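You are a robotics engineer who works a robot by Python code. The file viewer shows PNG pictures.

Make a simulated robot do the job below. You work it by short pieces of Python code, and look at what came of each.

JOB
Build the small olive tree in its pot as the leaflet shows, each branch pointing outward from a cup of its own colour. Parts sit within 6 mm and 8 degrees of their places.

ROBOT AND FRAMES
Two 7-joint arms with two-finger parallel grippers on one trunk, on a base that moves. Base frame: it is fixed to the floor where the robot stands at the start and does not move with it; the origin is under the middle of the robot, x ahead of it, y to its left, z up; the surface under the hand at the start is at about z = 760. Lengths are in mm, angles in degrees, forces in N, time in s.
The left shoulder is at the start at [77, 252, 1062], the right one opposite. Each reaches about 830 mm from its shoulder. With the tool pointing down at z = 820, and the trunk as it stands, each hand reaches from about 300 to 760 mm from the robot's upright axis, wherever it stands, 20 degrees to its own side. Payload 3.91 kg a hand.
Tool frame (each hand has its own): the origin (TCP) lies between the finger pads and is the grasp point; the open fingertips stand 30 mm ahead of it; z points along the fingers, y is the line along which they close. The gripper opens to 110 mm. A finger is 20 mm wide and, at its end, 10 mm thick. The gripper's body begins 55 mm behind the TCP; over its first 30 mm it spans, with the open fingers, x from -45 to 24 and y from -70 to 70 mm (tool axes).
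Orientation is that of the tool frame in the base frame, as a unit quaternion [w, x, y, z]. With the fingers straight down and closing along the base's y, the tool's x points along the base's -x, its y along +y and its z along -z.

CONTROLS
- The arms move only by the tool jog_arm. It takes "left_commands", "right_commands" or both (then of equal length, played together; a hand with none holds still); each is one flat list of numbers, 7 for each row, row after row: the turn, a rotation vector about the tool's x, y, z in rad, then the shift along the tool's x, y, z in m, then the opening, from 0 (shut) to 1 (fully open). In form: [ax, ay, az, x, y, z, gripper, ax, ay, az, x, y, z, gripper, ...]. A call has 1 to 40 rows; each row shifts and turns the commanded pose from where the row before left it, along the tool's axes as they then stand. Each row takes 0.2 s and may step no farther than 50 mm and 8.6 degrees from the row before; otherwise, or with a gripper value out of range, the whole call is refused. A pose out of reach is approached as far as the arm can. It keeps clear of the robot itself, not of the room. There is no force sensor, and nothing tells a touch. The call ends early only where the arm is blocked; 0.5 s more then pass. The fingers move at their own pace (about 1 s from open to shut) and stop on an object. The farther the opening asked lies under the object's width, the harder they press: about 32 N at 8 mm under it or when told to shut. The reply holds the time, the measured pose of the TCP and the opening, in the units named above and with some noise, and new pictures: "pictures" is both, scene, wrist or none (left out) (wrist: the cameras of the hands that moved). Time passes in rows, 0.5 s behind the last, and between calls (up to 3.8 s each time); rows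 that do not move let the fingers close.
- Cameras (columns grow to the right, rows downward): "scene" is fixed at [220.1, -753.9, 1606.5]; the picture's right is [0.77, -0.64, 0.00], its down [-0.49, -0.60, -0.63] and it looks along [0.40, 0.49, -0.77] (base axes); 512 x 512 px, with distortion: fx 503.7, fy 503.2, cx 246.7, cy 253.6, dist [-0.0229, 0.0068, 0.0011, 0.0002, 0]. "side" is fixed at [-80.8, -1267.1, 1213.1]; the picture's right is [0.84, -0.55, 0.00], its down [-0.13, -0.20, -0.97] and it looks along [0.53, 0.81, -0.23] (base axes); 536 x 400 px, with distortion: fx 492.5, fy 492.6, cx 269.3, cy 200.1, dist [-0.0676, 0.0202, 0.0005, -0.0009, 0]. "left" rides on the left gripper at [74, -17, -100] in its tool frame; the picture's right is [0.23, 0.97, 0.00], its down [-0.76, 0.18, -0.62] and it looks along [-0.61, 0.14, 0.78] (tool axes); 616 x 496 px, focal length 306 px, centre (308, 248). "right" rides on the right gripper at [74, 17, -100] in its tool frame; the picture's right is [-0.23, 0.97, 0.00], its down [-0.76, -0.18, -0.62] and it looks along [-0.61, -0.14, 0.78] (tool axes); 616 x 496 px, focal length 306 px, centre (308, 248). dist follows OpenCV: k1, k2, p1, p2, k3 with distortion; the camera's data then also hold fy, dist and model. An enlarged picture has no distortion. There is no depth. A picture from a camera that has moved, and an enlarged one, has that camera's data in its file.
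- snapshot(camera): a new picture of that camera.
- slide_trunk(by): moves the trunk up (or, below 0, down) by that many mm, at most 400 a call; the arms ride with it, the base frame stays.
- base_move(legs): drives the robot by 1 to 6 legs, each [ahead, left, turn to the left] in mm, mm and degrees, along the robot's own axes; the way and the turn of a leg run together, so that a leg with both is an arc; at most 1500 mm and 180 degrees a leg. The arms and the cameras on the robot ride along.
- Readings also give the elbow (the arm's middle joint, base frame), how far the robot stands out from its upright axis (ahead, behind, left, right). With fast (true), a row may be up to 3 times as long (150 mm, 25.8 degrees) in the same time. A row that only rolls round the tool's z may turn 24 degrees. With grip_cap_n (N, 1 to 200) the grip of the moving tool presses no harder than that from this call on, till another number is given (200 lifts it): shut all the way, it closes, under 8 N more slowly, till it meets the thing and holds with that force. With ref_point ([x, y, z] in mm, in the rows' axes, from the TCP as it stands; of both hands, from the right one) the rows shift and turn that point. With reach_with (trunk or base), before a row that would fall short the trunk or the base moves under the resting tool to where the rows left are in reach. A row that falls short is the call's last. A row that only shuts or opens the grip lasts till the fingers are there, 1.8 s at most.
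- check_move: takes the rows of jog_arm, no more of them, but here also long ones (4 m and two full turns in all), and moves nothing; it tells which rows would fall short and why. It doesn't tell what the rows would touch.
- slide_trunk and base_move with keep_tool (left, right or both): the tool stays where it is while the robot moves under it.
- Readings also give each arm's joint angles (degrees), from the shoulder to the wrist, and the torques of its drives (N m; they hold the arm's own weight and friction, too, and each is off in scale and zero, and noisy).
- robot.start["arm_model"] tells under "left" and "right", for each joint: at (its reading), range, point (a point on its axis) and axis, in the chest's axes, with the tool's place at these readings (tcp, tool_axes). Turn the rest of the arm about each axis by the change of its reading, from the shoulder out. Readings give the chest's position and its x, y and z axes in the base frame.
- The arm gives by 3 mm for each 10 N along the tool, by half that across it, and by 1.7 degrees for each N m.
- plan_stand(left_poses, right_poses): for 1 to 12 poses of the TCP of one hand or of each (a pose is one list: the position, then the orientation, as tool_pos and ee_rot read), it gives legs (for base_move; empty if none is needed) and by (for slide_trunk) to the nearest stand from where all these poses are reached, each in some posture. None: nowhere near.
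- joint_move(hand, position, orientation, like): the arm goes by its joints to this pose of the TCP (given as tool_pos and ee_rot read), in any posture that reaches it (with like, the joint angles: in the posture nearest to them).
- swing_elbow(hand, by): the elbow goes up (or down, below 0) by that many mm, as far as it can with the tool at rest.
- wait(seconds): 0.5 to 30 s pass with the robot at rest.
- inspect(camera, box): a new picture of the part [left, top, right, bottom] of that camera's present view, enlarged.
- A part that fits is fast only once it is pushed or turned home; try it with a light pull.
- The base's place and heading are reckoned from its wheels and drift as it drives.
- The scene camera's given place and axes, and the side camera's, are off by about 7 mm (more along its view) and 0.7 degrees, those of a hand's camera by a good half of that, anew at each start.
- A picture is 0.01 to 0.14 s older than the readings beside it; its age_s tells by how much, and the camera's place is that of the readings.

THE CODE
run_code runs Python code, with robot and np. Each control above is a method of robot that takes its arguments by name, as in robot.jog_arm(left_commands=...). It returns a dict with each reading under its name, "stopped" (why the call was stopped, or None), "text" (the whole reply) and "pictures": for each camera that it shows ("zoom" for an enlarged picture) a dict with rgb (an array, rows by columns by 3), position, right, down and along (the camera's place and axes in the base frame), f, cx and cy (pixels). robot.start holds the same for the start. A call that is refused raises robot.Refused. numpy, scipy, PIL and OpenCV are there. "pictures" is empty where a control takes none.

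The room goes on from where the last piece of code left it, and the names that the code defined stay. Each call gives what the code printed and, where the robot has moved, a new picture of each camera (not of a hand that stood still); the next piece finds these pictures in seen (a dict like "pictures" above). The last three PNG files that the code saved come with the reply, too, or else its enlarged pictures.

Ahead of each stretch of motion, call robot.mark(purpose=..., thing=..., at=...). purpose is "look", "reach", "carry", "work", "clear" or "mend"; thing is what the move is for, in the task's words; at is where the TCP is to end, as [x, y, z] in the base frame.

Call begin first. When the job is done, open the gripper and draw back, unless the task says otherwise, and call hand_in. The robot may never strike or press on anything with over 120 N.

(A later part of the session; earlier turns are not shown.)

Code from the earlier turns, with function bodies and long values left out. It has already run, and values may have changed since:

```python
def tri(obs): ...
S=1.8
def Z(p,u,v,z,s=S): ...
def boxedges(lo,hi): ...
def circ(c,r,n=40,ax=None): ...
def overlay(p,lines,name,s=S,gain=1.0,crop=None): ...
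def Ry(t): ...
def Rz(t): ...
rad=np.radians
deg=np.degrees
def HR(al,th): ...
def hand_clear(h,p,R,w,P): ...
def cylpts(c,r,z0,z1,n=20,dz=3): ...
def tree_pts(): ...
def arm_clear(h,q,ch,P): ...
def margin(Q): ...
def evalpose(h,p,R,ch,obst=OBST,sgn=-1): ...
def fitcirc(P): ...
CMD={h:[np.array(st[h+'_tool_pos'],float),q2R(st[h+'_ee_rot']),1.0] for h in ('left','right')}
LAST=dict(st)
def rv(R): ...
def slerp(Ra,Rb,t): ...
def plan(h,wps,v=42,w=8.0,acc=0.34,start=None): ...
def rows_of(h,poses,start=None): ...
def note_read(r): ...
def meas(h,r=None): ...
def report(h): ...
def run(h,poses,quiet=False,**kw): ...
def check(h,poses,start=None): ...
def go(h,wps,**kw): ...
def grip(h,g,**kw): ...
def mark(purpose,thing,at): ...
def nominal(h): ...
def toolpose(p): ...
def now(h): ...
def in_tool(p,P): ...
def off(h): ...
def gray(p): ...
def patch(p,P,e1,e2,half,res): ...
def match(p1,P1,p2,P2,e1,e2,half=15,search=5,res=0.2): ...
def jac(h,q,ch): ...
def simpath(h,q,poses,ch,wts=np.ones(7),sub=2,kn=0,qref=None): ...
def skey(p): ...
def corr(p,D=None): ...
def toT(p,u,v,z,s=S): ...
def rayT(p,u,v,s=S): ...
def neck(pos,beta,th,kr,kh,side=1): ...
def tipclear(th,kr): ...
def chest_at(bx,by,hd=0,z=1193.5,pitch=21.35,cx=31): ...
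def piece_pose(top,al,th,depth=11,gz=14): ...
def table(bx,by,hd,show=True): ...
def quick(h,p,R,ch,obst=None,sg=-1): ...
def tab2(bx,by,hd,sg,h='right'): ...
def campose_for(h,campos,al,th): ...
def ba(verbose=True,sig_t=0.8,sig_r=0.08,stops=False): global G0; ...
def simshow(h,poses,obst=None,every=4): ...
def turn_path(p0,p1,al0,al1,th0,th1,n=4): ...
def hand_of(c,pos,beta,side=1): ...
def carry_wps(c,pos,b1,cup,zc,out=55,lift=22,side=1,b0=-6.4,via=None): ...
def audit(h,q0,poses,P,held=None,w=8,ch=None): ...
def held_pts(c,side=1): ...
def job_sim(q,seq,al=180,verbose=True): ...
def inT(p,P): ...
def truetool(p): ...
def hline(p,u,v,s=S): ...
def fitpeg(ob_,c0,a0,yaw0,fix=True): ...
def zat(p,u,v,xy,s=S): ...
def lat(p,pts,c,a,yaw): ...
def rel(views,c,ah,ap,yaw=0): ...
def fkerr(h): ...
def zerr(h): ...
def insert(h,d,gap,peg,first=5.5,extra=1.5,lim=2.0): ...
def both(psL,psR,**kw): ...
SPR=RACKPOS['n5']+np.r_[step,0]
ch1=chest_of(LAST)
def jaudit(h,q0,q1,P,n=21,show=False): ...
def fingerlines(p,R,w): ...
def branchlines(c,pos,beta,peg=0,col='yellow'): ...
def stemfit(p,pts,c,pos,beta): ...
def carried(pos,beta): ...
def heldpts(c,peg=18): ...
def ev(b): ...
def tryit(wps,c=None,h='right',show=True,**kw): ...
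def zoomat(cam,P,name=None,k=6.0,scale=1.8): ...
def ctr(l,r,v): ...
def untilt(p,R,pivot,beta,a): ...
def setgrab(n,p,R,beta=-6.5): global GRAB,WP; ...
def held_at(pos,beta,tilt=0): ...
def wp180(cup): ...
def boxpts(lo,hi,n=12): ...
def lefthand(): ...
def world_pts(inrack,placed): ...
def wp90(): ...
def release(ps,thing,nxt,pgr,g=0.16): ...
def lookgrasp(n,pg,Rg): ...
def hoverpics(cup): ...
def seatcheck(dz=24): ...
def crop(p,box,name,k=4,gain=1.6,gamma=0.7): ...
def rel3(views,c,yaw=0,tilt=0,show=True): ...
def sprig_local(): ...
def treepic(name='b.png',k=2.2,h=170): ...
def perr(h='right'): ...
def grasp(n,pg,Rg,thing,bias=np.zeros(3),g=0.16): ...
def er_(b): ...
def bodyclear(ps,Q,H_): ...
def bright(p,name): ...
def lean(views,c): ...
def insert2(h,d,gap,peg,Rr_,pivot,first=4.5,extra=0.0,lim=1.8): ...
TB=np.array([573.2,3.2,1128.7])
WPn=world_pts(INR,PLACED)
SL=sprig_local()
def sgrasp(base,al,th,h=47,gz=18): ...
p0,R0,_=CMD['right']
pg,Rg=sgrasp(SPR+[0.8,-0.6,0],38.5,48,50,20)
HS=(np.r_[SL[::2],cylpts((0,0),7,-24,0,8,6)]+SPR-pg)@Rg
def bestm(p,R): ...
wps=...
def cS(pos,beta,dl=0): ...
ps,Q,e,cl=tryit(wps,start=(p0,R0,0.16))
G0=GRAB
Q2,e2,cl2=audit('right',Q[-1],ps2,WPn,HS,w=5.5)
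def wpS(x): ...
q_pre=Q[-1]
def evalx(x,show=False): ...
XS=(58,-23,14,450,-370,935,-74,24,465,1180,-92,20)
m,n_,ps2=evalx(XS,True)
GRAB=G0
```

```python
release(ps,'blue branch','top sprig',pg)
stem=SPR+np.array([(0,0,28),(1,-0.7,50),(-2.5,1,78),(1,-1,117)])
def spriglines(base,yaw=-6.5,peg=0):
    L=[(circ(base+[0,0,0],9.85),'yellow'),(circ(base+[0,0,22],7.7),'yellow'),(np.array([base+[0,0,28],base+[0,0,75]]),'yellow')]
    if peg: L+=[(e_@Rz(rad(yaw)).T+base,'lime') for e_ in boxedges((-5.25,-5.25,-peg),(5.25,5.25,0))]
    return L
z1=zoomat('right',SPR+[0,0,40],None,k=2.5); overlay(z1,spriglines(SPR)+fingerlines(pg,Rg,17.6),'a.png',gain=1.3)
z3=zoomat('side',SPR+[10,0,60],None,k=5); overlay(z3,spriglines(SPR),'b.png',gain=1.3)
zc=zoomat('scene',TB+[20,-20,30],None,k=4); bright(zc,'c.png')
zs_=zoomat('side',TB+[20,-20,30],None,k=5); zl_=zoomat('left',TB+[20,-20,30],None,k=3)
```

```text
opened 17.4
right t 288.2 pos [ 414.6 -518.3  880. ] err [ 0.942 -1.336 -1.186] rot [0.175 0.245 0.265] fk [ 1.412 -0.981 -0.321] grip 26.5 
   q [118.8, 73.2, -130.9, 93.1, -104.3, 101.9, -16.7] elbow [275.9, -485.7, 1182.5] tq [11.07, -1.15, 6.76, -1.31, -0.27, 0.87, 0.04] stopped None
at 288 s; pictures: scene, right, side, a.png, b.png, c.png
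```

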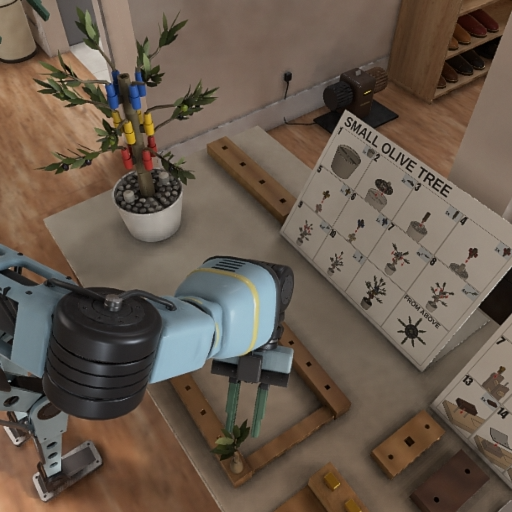

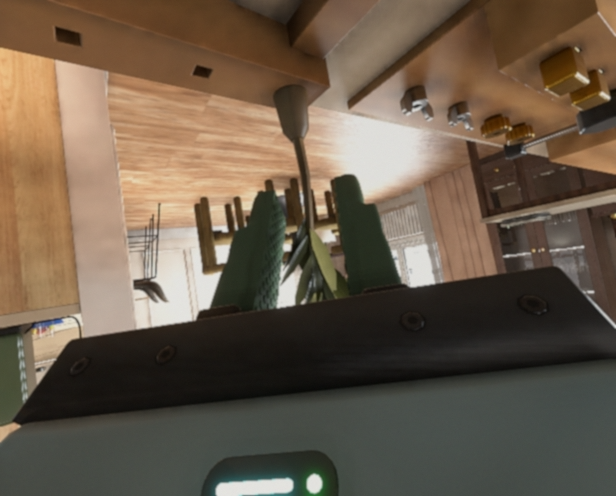

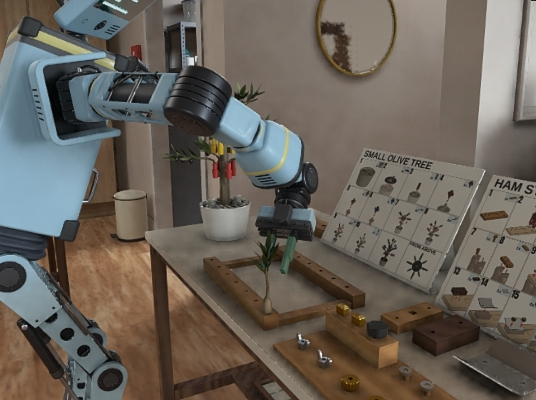

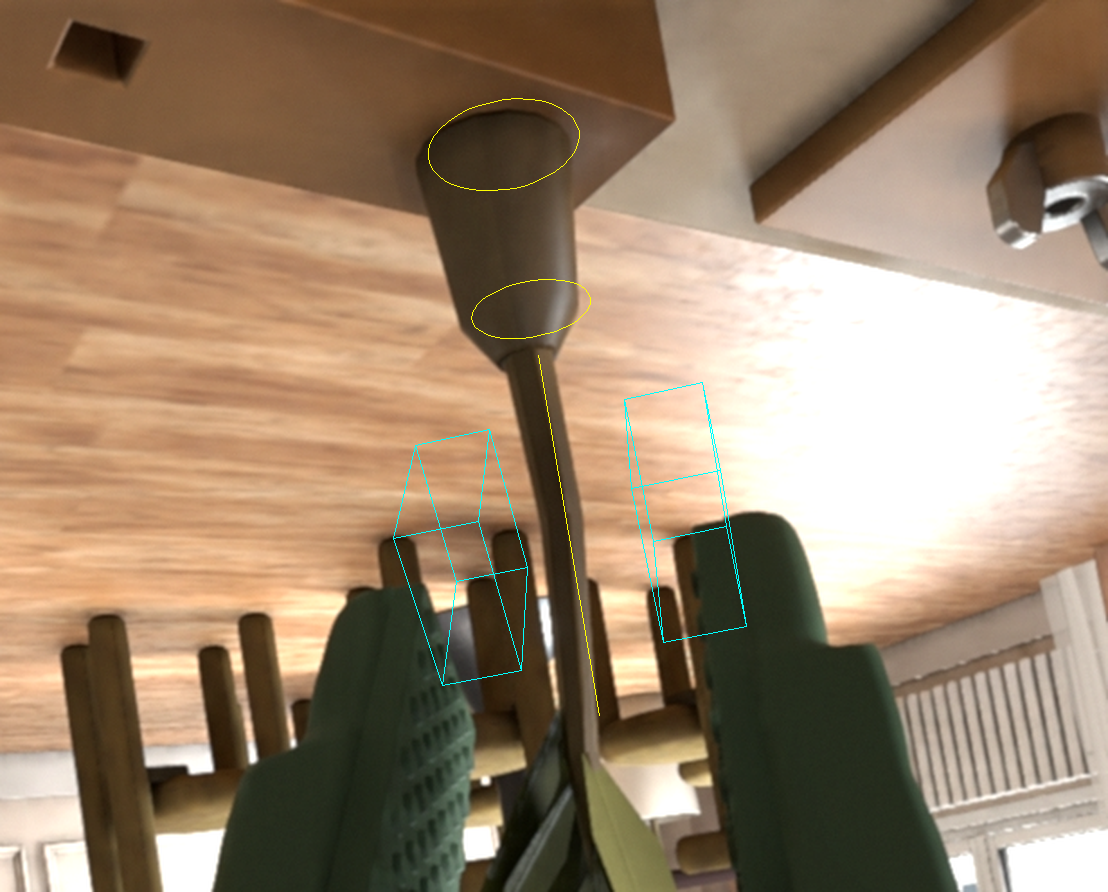

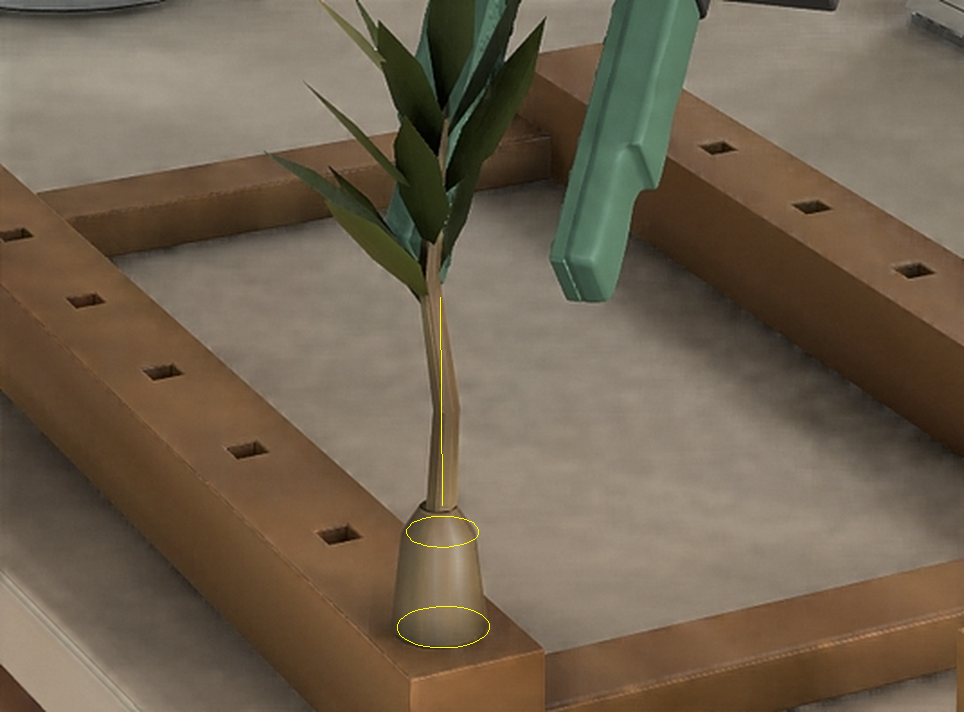

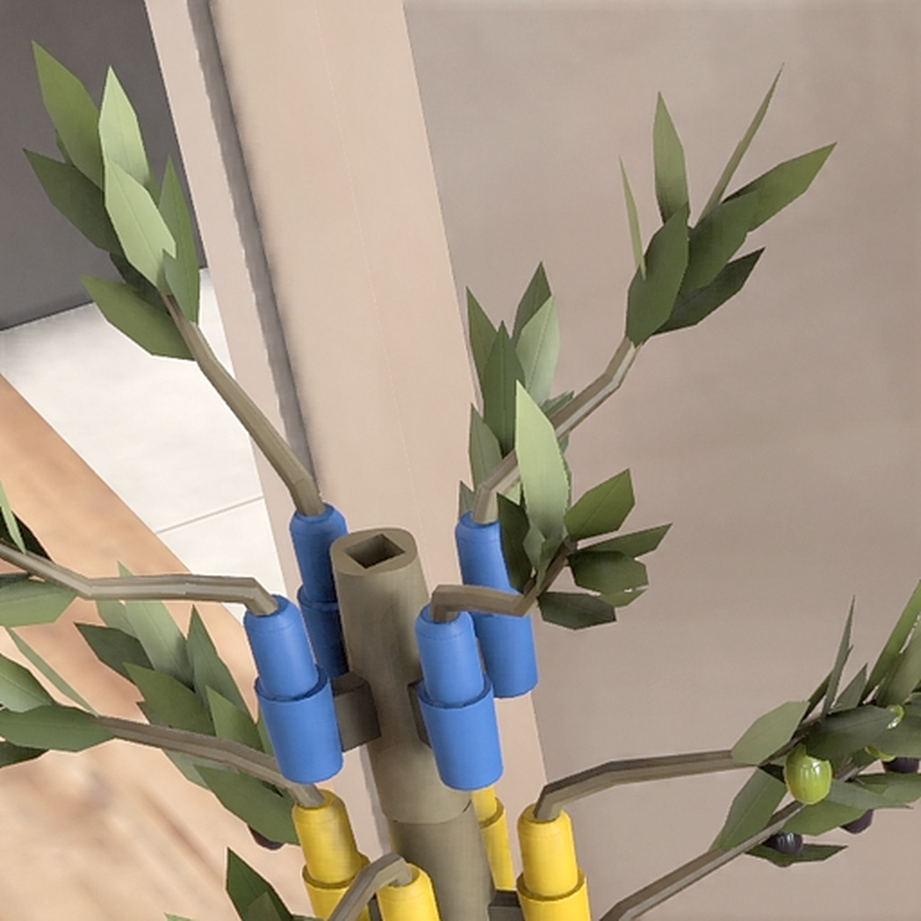

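```python
SPR=SPR+np.array([-0.55,0.7,0])
pg,Rg=sgrasp(SPR+[0.4,-0.5,0],38.5,48,50,20)
mark('reach','top sprig',pg)
bias=np.array([-0.7,0.6,0.3])
go('right',[dict(p=pg+bias,R=Rg,g=0.16)],v=18,quiet=True)
er=perr()+bias; print('arrival error',er.round(2))
c=bias-(0.7*er if np.linalg.norm(er)>1.2 else 0)
run('right',[(pg+c,Rg,0.0)])
GRAB=dict(p=pg.copy(),R=Rg.copy(),pos=SPR.copy(),beta=-6.5); WP=WPn
HS=(np.r_[SL[::2],cylpts((0,0),7,-24,0,8,6)]+SPR-pg)@Rg
z1=zoomat('right',SPR+[0,0,30],None,k=2.5); overlay(z1,spriglines(SPR),'a.png',gain=1.3)
z3=zoomat('side',SPR+[10,0,60],None,k=5); overlay(z3,spriglines(SPR),'b.png',gain=1.3)
bright(zs_,'c.png')
```

```text
arrival error [ 1.1  -0.41 -0.84]
right t 290.6 pos [ 388.  -535.7  852.3] err [ 1.191 -0.993 -1.667] rot [0.175 0.245 0.265] fk [ 2.406 -0.32  -1.139] grip 5.5 
   q [113.0, 76.5, -128.5, 93.0, -107.8, 98.4, -17.4] elbow [258.5, -489.9, 1168.9] tq [10.03, -0.1, 6.38, -1.35, -0.19, 0.94, 0.08] stopped None
at 291 s; pictures: scene, right, side, a.png, b.png, c.png
```

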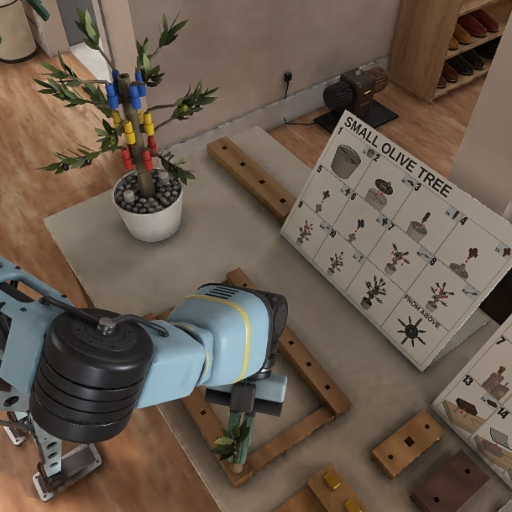

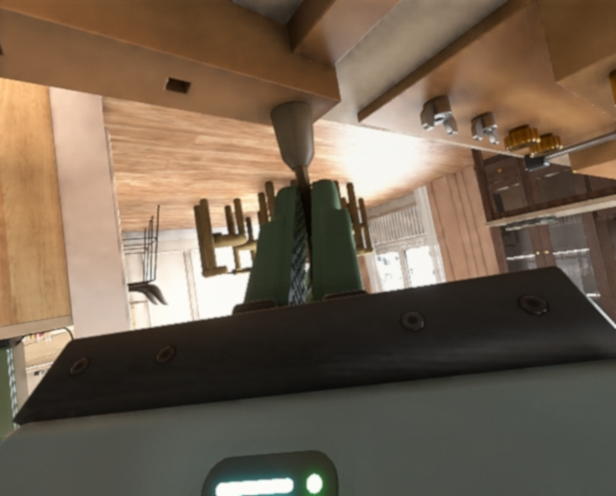

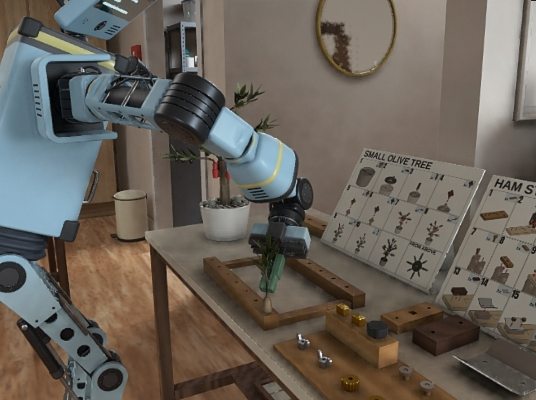

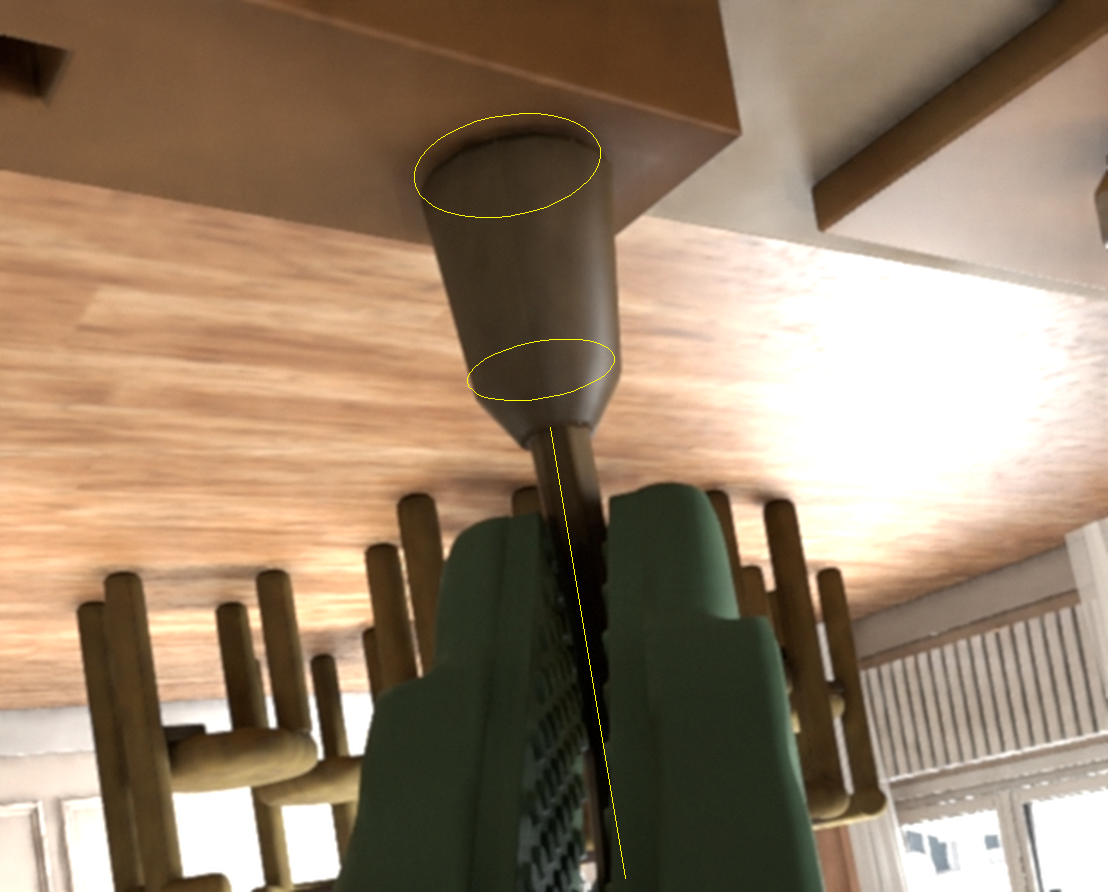

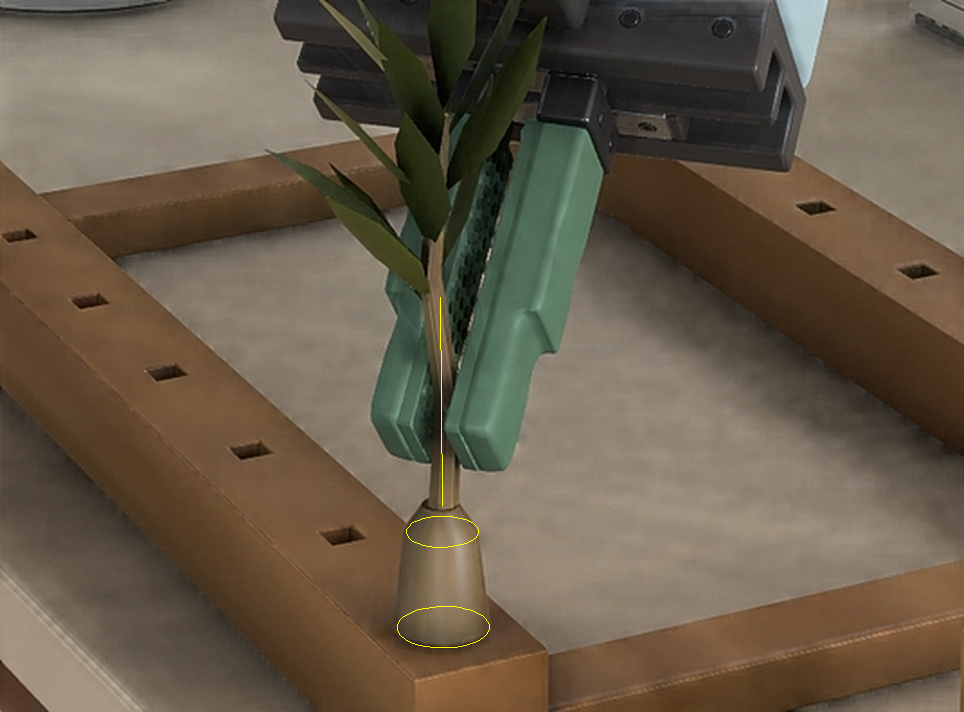

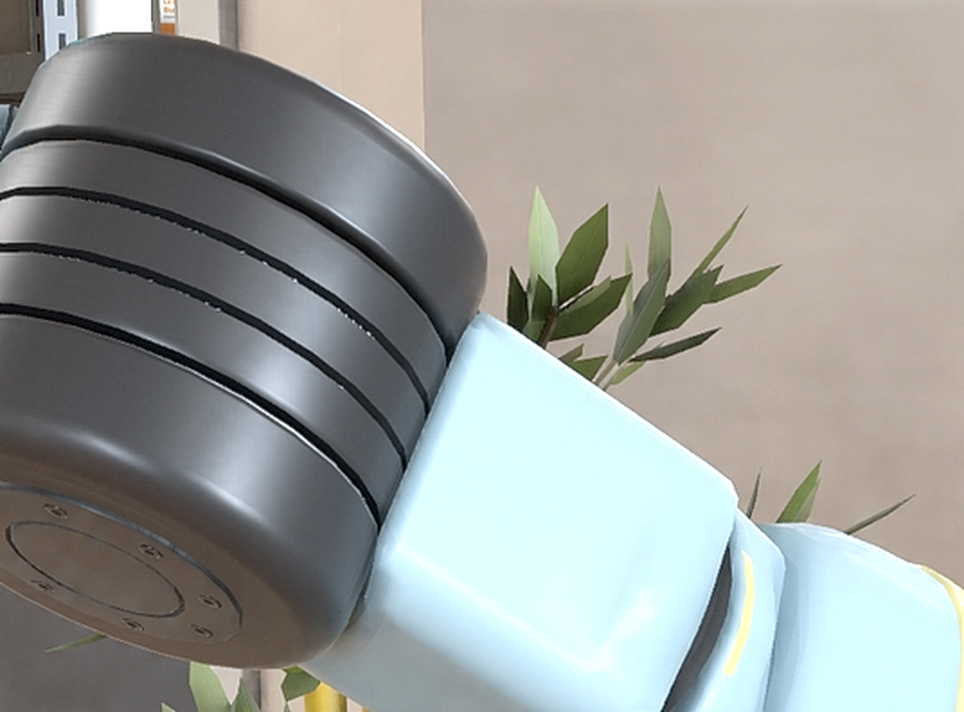

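```python
pairs=[((518,380),(537,187)),((628,469),(607,204)),((671,523),(631,274)),((500,495),(511,266)),((620,158),(628,243)),((660,93),(659,187)),((782,65),(748,205)),((835,143),(781,265)),((765,248),(720,327)),((688,205),(669,258))]
fin=cS(TB,-90)
for sa,sb in pairs:
    X,e_=tri([(corr(zc),*sa,S),(corr(zs_),*sb,S)]); print((X-TB).round(0),np.round(np.max(e_),1),min(hand_clear('right',fin['p'],fin['R'],17.6,X[None]).values()))
wps=wpS(XS); wps[0]['p']=CMD['right'][0]+[0.6,-0.3,30]; wps[-1]=dict(cS(TB+[0,0,29],-90),v=14)
ps=plan('right',wps); Q,e,cl=audit('right',LAST['right_joint angles'],ps,WP,HS,w=5.5)
print(len(ps),e.max(0),margin(Q).min()); print(cl.round(0).T.astype(int)); t=check('right',ps); bodyclear(ps,Q,HS)
```

```text
[ -1. -96.  83.] 0.1 15.4
[   1. -134.   78.] 0.2 44.6
[  14. -126.   58.] 0.1 44.8
[-10. -96.  60.] 0.0 33.0
[91. 10. 65.] 0.7 29.4
[96. -2. 83.] 0.2 14.1
[134.   3.  77.] 0.1 48.0
[144.  -3.  58.] 0.1 61.9
[121.  -1.  37.] 0.2 57.5
[ 94. -12.  61.] 0.1 23.3
29 [0. 0.] 8.601379385481849
[[240 237 237 239 243 244 236 220 206 194 182 171 155 146 146 123 110 106 102  81  63  57  62  64  67  67  56  42  36]
 [191 188 188 191 196 198 196 194 194 196 200 201 186 174 170 173 180 190 192 185 171 156 145 132 120 108  98  88  83]
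 [362 363 361 355 347 339 331 306 279 252 227 203 181 163 137 120 117 114  97  76  51  39  30  39  38  35  24  12   7]]
every row is in reach
[[340 340 341 341 342 344 351 359 369 380 390 401 410 416 420 424 428 433 439 450 466 483 501 519 540 555 559 561 562]
 [ 99  92  89  87  86  83  79  79  84  92 103 114 118 120 124 128 133 138 146 153 158 163 165 165 162 161 162 164 165]]
at 291 s; pictures: scene, side
```

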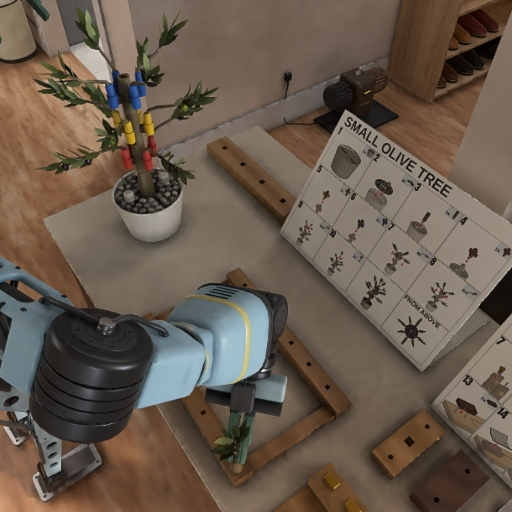

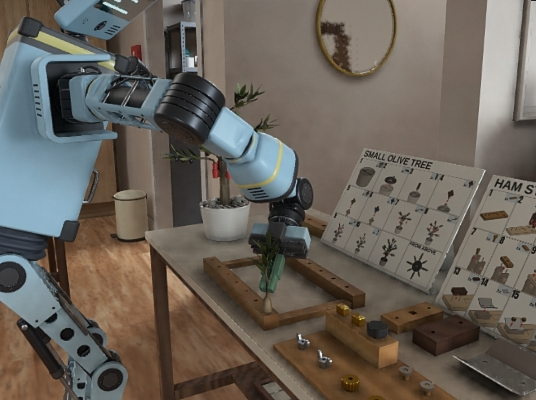

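```python
wps[0]['p']=CMD['right'][0]+[0.6,-0.3,32]; wps[1]=dict(cS(SPR+[12,35,64],-23,14),b=45); wps[-1]=dict(cS(TB+[0,0,30],-90),v=14)
ps=plan('right',wps); t=check('right',ps)
if 'every row' in t:
    mark('carry','top sprig',ps[-1][0]); run('right',ps)
    cup=TB
    zr=zoomat('right',TB+[0,0,12],'a.png',k=4); zl=zoomat('left',TB+[0,0,20],'b.png'); zs=zoomat('side',TB+[0,0,22],'c.png')
```

```text
every row is in reach
right t 296.9 pos [ 584.5   -9.1 1221. ] err [ 1.242 -1.336 -1.083] rot [ 0.263  0.194 -0.001] fk [ 1.629 -1.134 -0.287] grip 5.5 
   q [129.9, 27.1, -93.3, 70.3, -27.2, 97.5, 97.2] elbow [447.8, -299.2, 1284.0] tq [19.25, -0.66, 7.69, -2.23, 0.74, 0.12, 0.04] stopped None
at 297 s; pictures: scene, right, side, a.png, b.png, c.png
```

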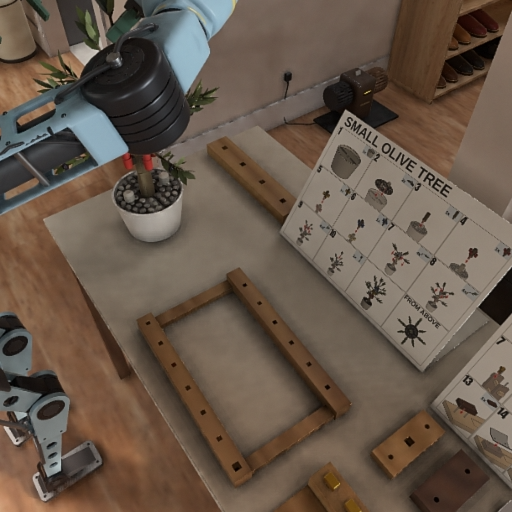

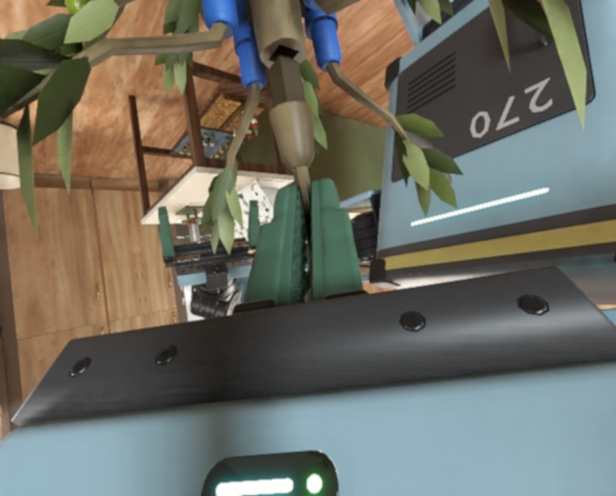

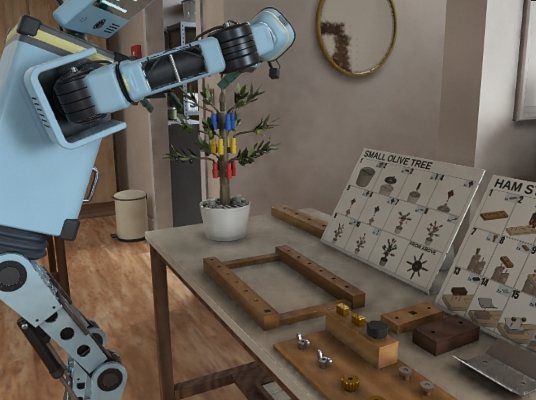

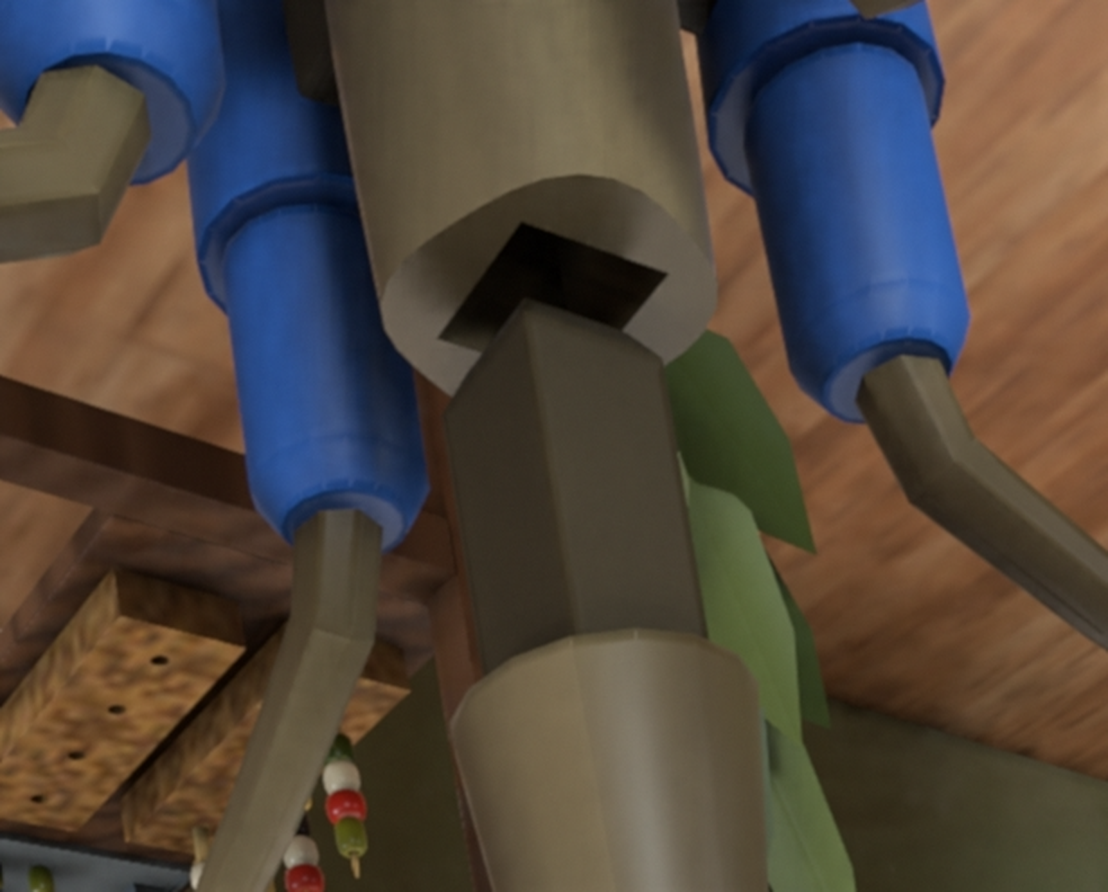

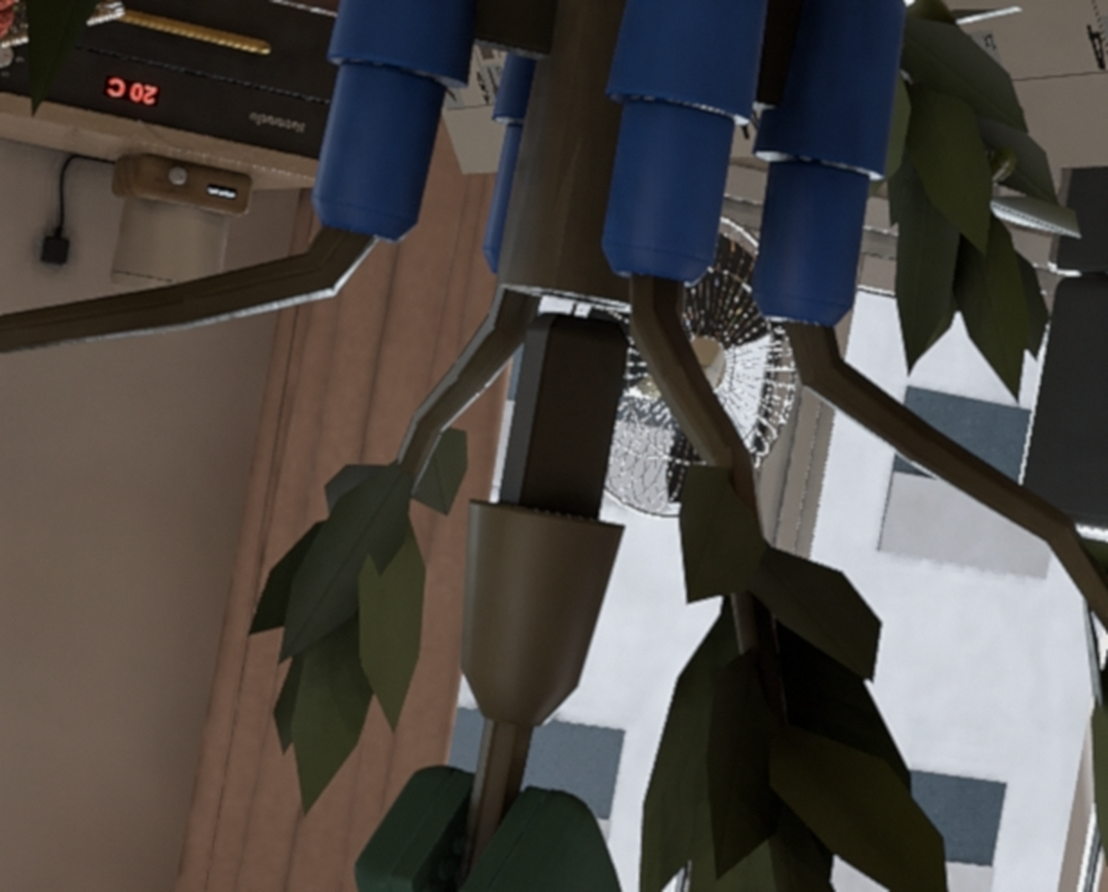

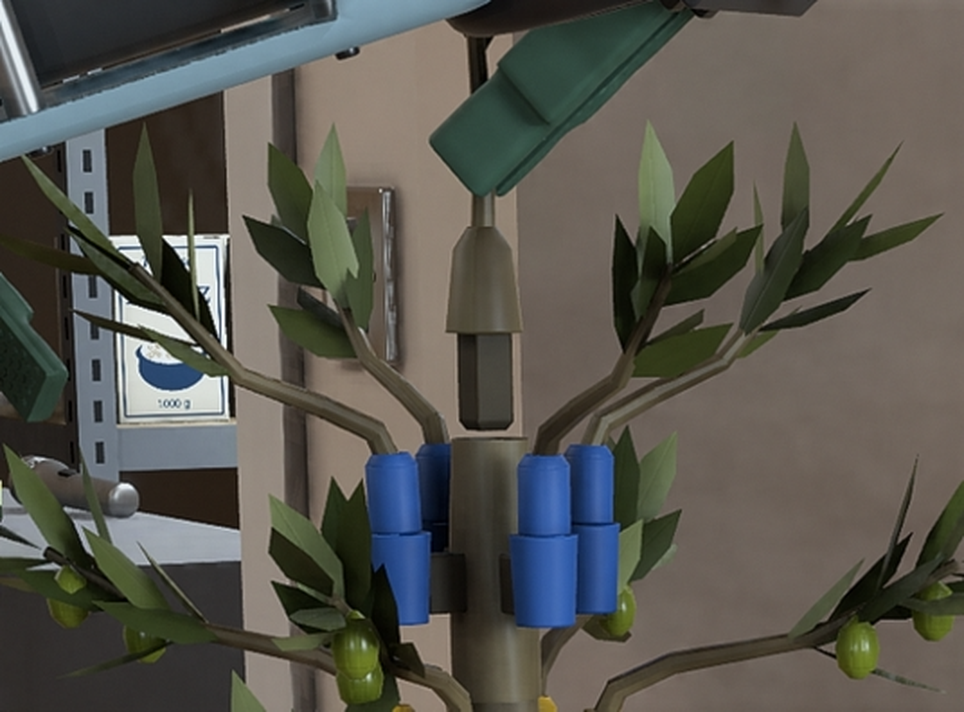

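```python
A_=5.6;B_=5.25
print('peg len',zat(zs,484,332.5,TB[:2])-zat(zs,487,430,TB[:2]))
d,gap=rel3([(zr,[(523,222,(A_,-A_,0)),(438,338,(A_,A_,0)),(667,274,(-A_,-A_,0))],[(528,320,(B_,-B_,-24.7)),(444,415,(B_,B_,-24.7)),(663,362,(-B_,-B_,-24.7))],1),
      (zs,[(489.7,437.5,(0,0,0))],[(None,332.5,(0,0,0)),(486.7,None,(0,0,-24))],1)],TB,0)
print(lean([(zs,(484,332.5),(486.7,420)),(zr,(575,655),(553.5,388)),(zl,(547,513),(577.5,328.5))],TB))
print(lean([(zs,(483,232),(486.7,420)),(zl,(521,676),(577.5,328.5))],TB))
# yaw from near-edge position within the silhouette
for nm,pts,z in (('hole',[(523,222),(438,338),(667,274)],TB[2]),('peg',[(528,320),(444,415),(663,362)],TB[2]+gap-24.7)):
    P=np.array([Z(zr,u,v,z) for u,v in pts]); print(nm,(P-TB).round(1).tolist(),deg(np.arctan2(*(P[1]-P[2])[1::-1])))
```

```text
peg len 25.809757016711046
d [-0.44  2.15] gap 28.55 res [-0.27 -0.52  0.07 -0.1  -0.28 -0.34 -0.79 -0.69] sd [0.69 0.95 0.77]
side [-0.89  0.46] 0.15
right [-0.79 -0.61] -4.92
left [0.96 0.27] 0.63
[1.237 4.31 ]
side [-0.89  0.46] -0.5
left [0.96 0.27] 0.78
[0.721 0.317]
hole [[2.6, -4.0, 0.0], [2.5, 7.5, 0.0], [-8.8, -4.0, 0.0]] 45.491361823786534
peg [[0.9, -0.6, 3.8], [1.5, 9.8, 3.8], [-9.9, -0.8, 3.8]] 42.93348710477543
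at 297 s; pictures: none, as the robot has not moved
```

```python
print(zat(zs,484,332.5,TB[:2])-zat(zs,489.7,437.5,TB[:2]), zat(zl,547,513.5,TB[:2])-zat(zl,576,298,TB[:2]))
d=np.array([-0.05,1.55]); gap=28.2; peg=25.8
p=CMD['right'][0].copy(); R,g=CMD['right'][1],CMD['right'][2]; z0=zerr('right')
Rr_=Rz(rad(1.2))@Ry(rad(-0.4)); piv=TB+[0,0,3]
p=piv+Rr_@(p-piv)-[d[0],d[1],0]; R=Rr_@R
mark('carry','top sprig',p-[0,0,gap])
run('right',[(p+[0,0,z],R,g) for z in (0,-0.8,-3.5,-7.5)]); dz=zerr('right')-z0; print('lag',round(dz,2))
zr=zoomat('right',TB+[0,0,12],'a.png',k=4); zl=zoomat('left',TB+[0,0,20],'b.png'); zs=zoomat('side',TB+[0,0,22],'c.png')
```

```text
27.812115686413108 28.419027106836893
right t 298.1 pos [ 583.6   -9.6 1214.6] err [ 0.696 -0.486 -0.051] rot [-0.042  0.3    0.247] fk [ 0.358 -1.072  0.776] grip 5.5 
   q [129.4, 27.1, -93.4, 70.7, -27.7, 98.0, 96.0] elbow [450.1, -294.6, 1283.0] tq [19.52, -0.85, 7.62, -2.33, 0.73, 0.01, 0.05] stopped None
lag 1.06
at 298 s; pictures: scene, right, side, a.png, b.png, c.png
```

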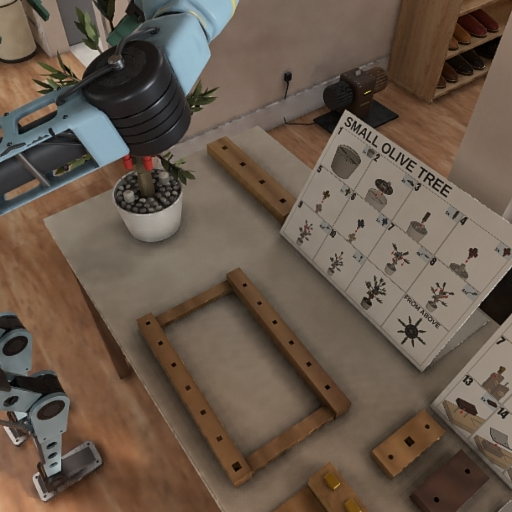

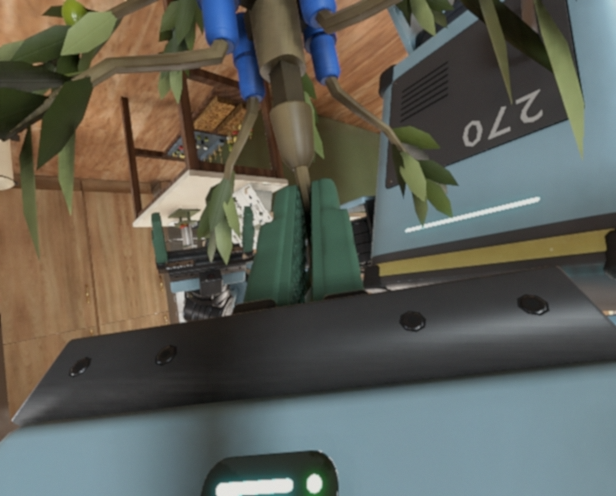

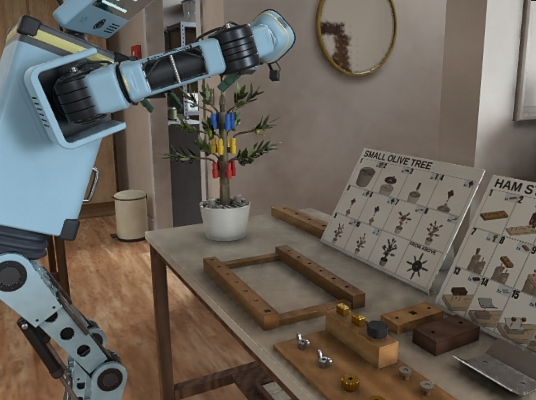

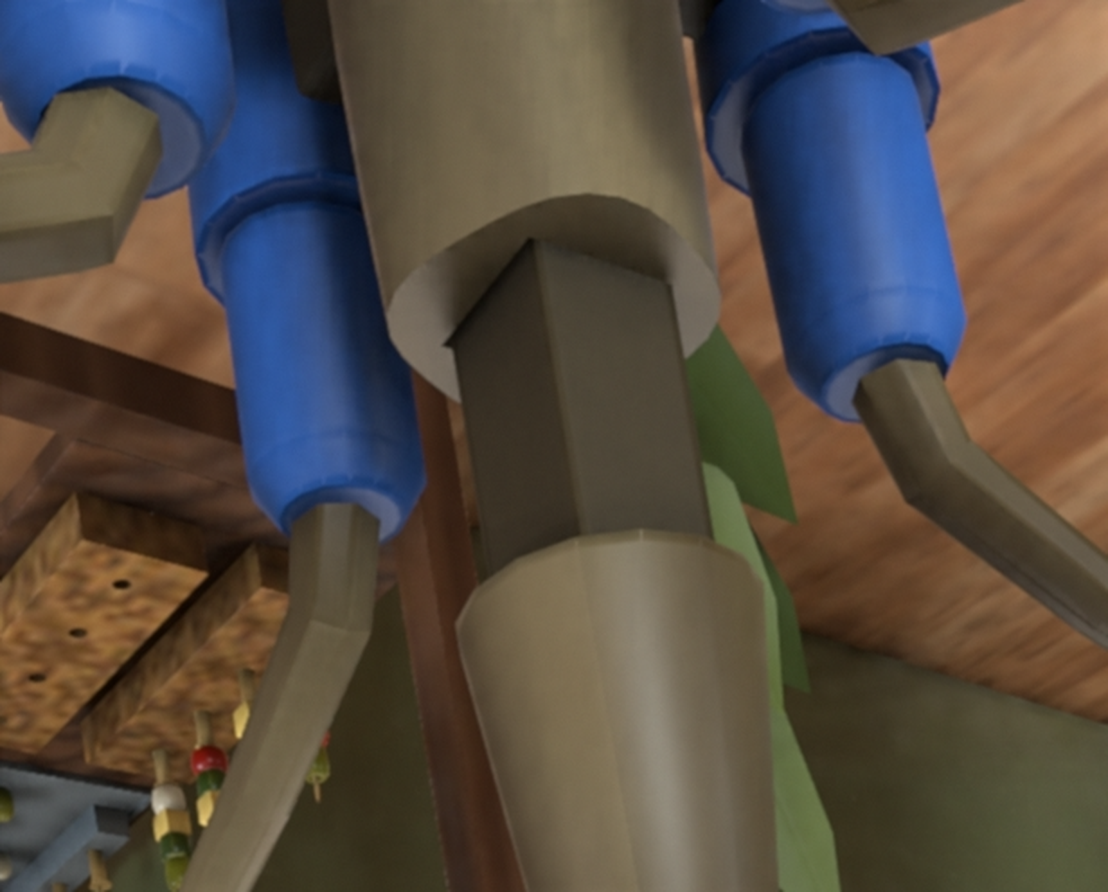

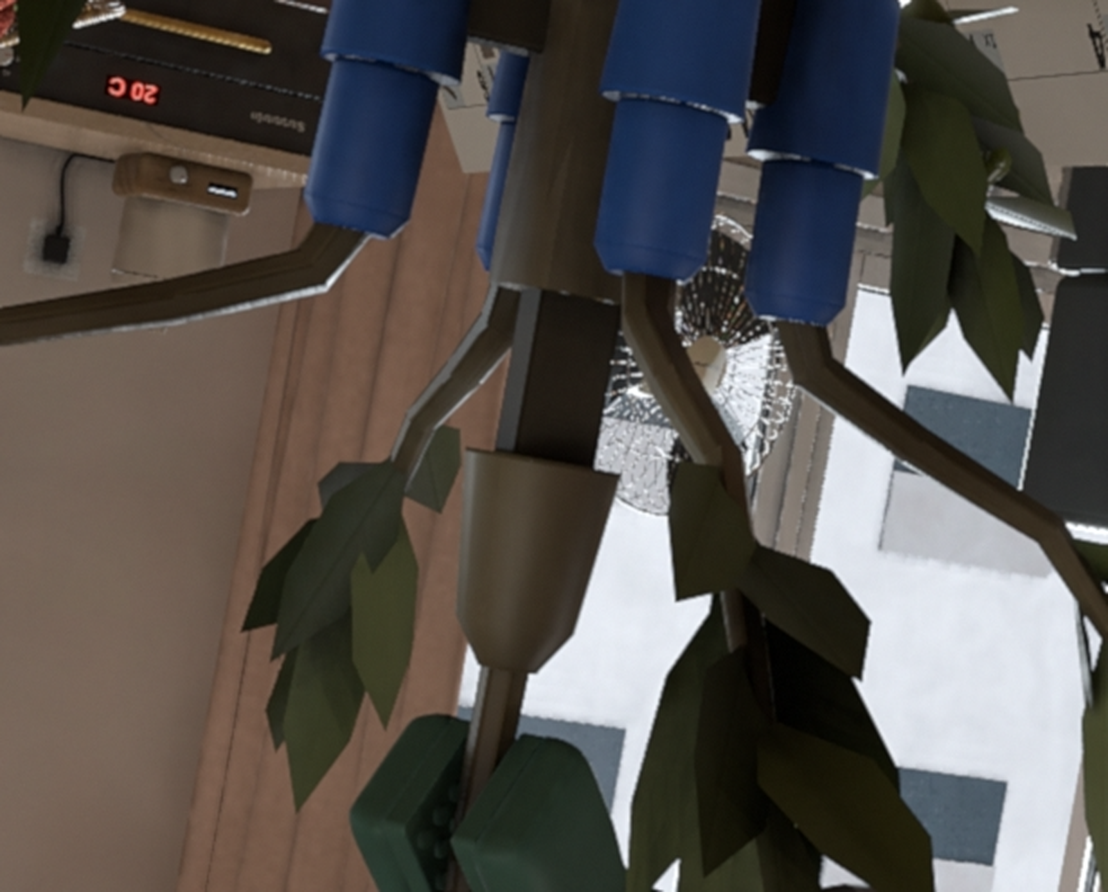

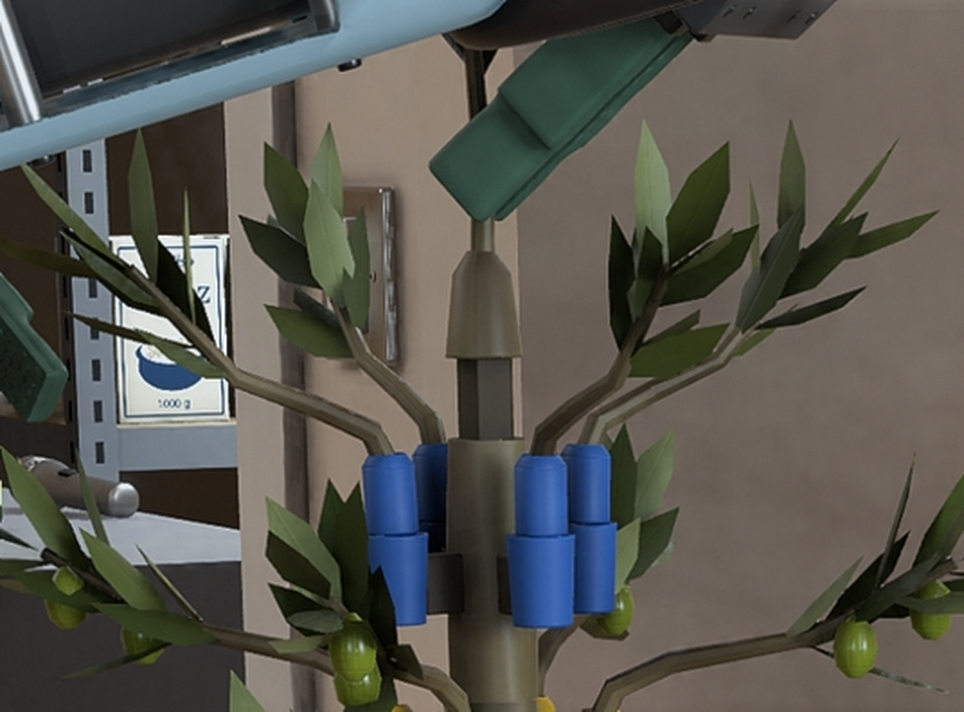

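```python
gap=zat(zs,484,357.5,TB[:2])-zat(zs,486,439,TB[:2]); print(gap)
p=CMD['right'][0].copy(); z0=zerr('right')
mark('carry','top sprig',p+[0.7,0,-gap-0.2])
go('right',[dict(p=p+[0.7,0,-6],b=3),dict(p=p+[0.7,0,-gap-0.2])],v=9); print('lag',zerr('right')-z0)
zr=zoomat('right',TB+[0,0,12],'a.png',k=4); zl=zoomat('left',TB+[0,0,20],'b.png'); zs=zoomat('side',TB+[0,0,22],'c.png')
```

```text
21.604534170897068
right t 299.4 pos [ 586.3   -9.4 1193.8] err [ 2.696 -0.286  0.954] rot [0.001 0.283 0.344] fk [ 1.06  -0.256  0.824] grip 5.5 
   q [127.5, 27.6, -93.9, 72.1, -29.0, 96.3, 94.9] elbow [452.5, -301.4, 1272.2] tq [19.52, 0.31, 8.16, -1.6, 0.71, 0.03, 0.08] stopped None
lag 0.2867718379478674
at 299 s; pictures: scene, right, side, a.png, b.png, c.png
```

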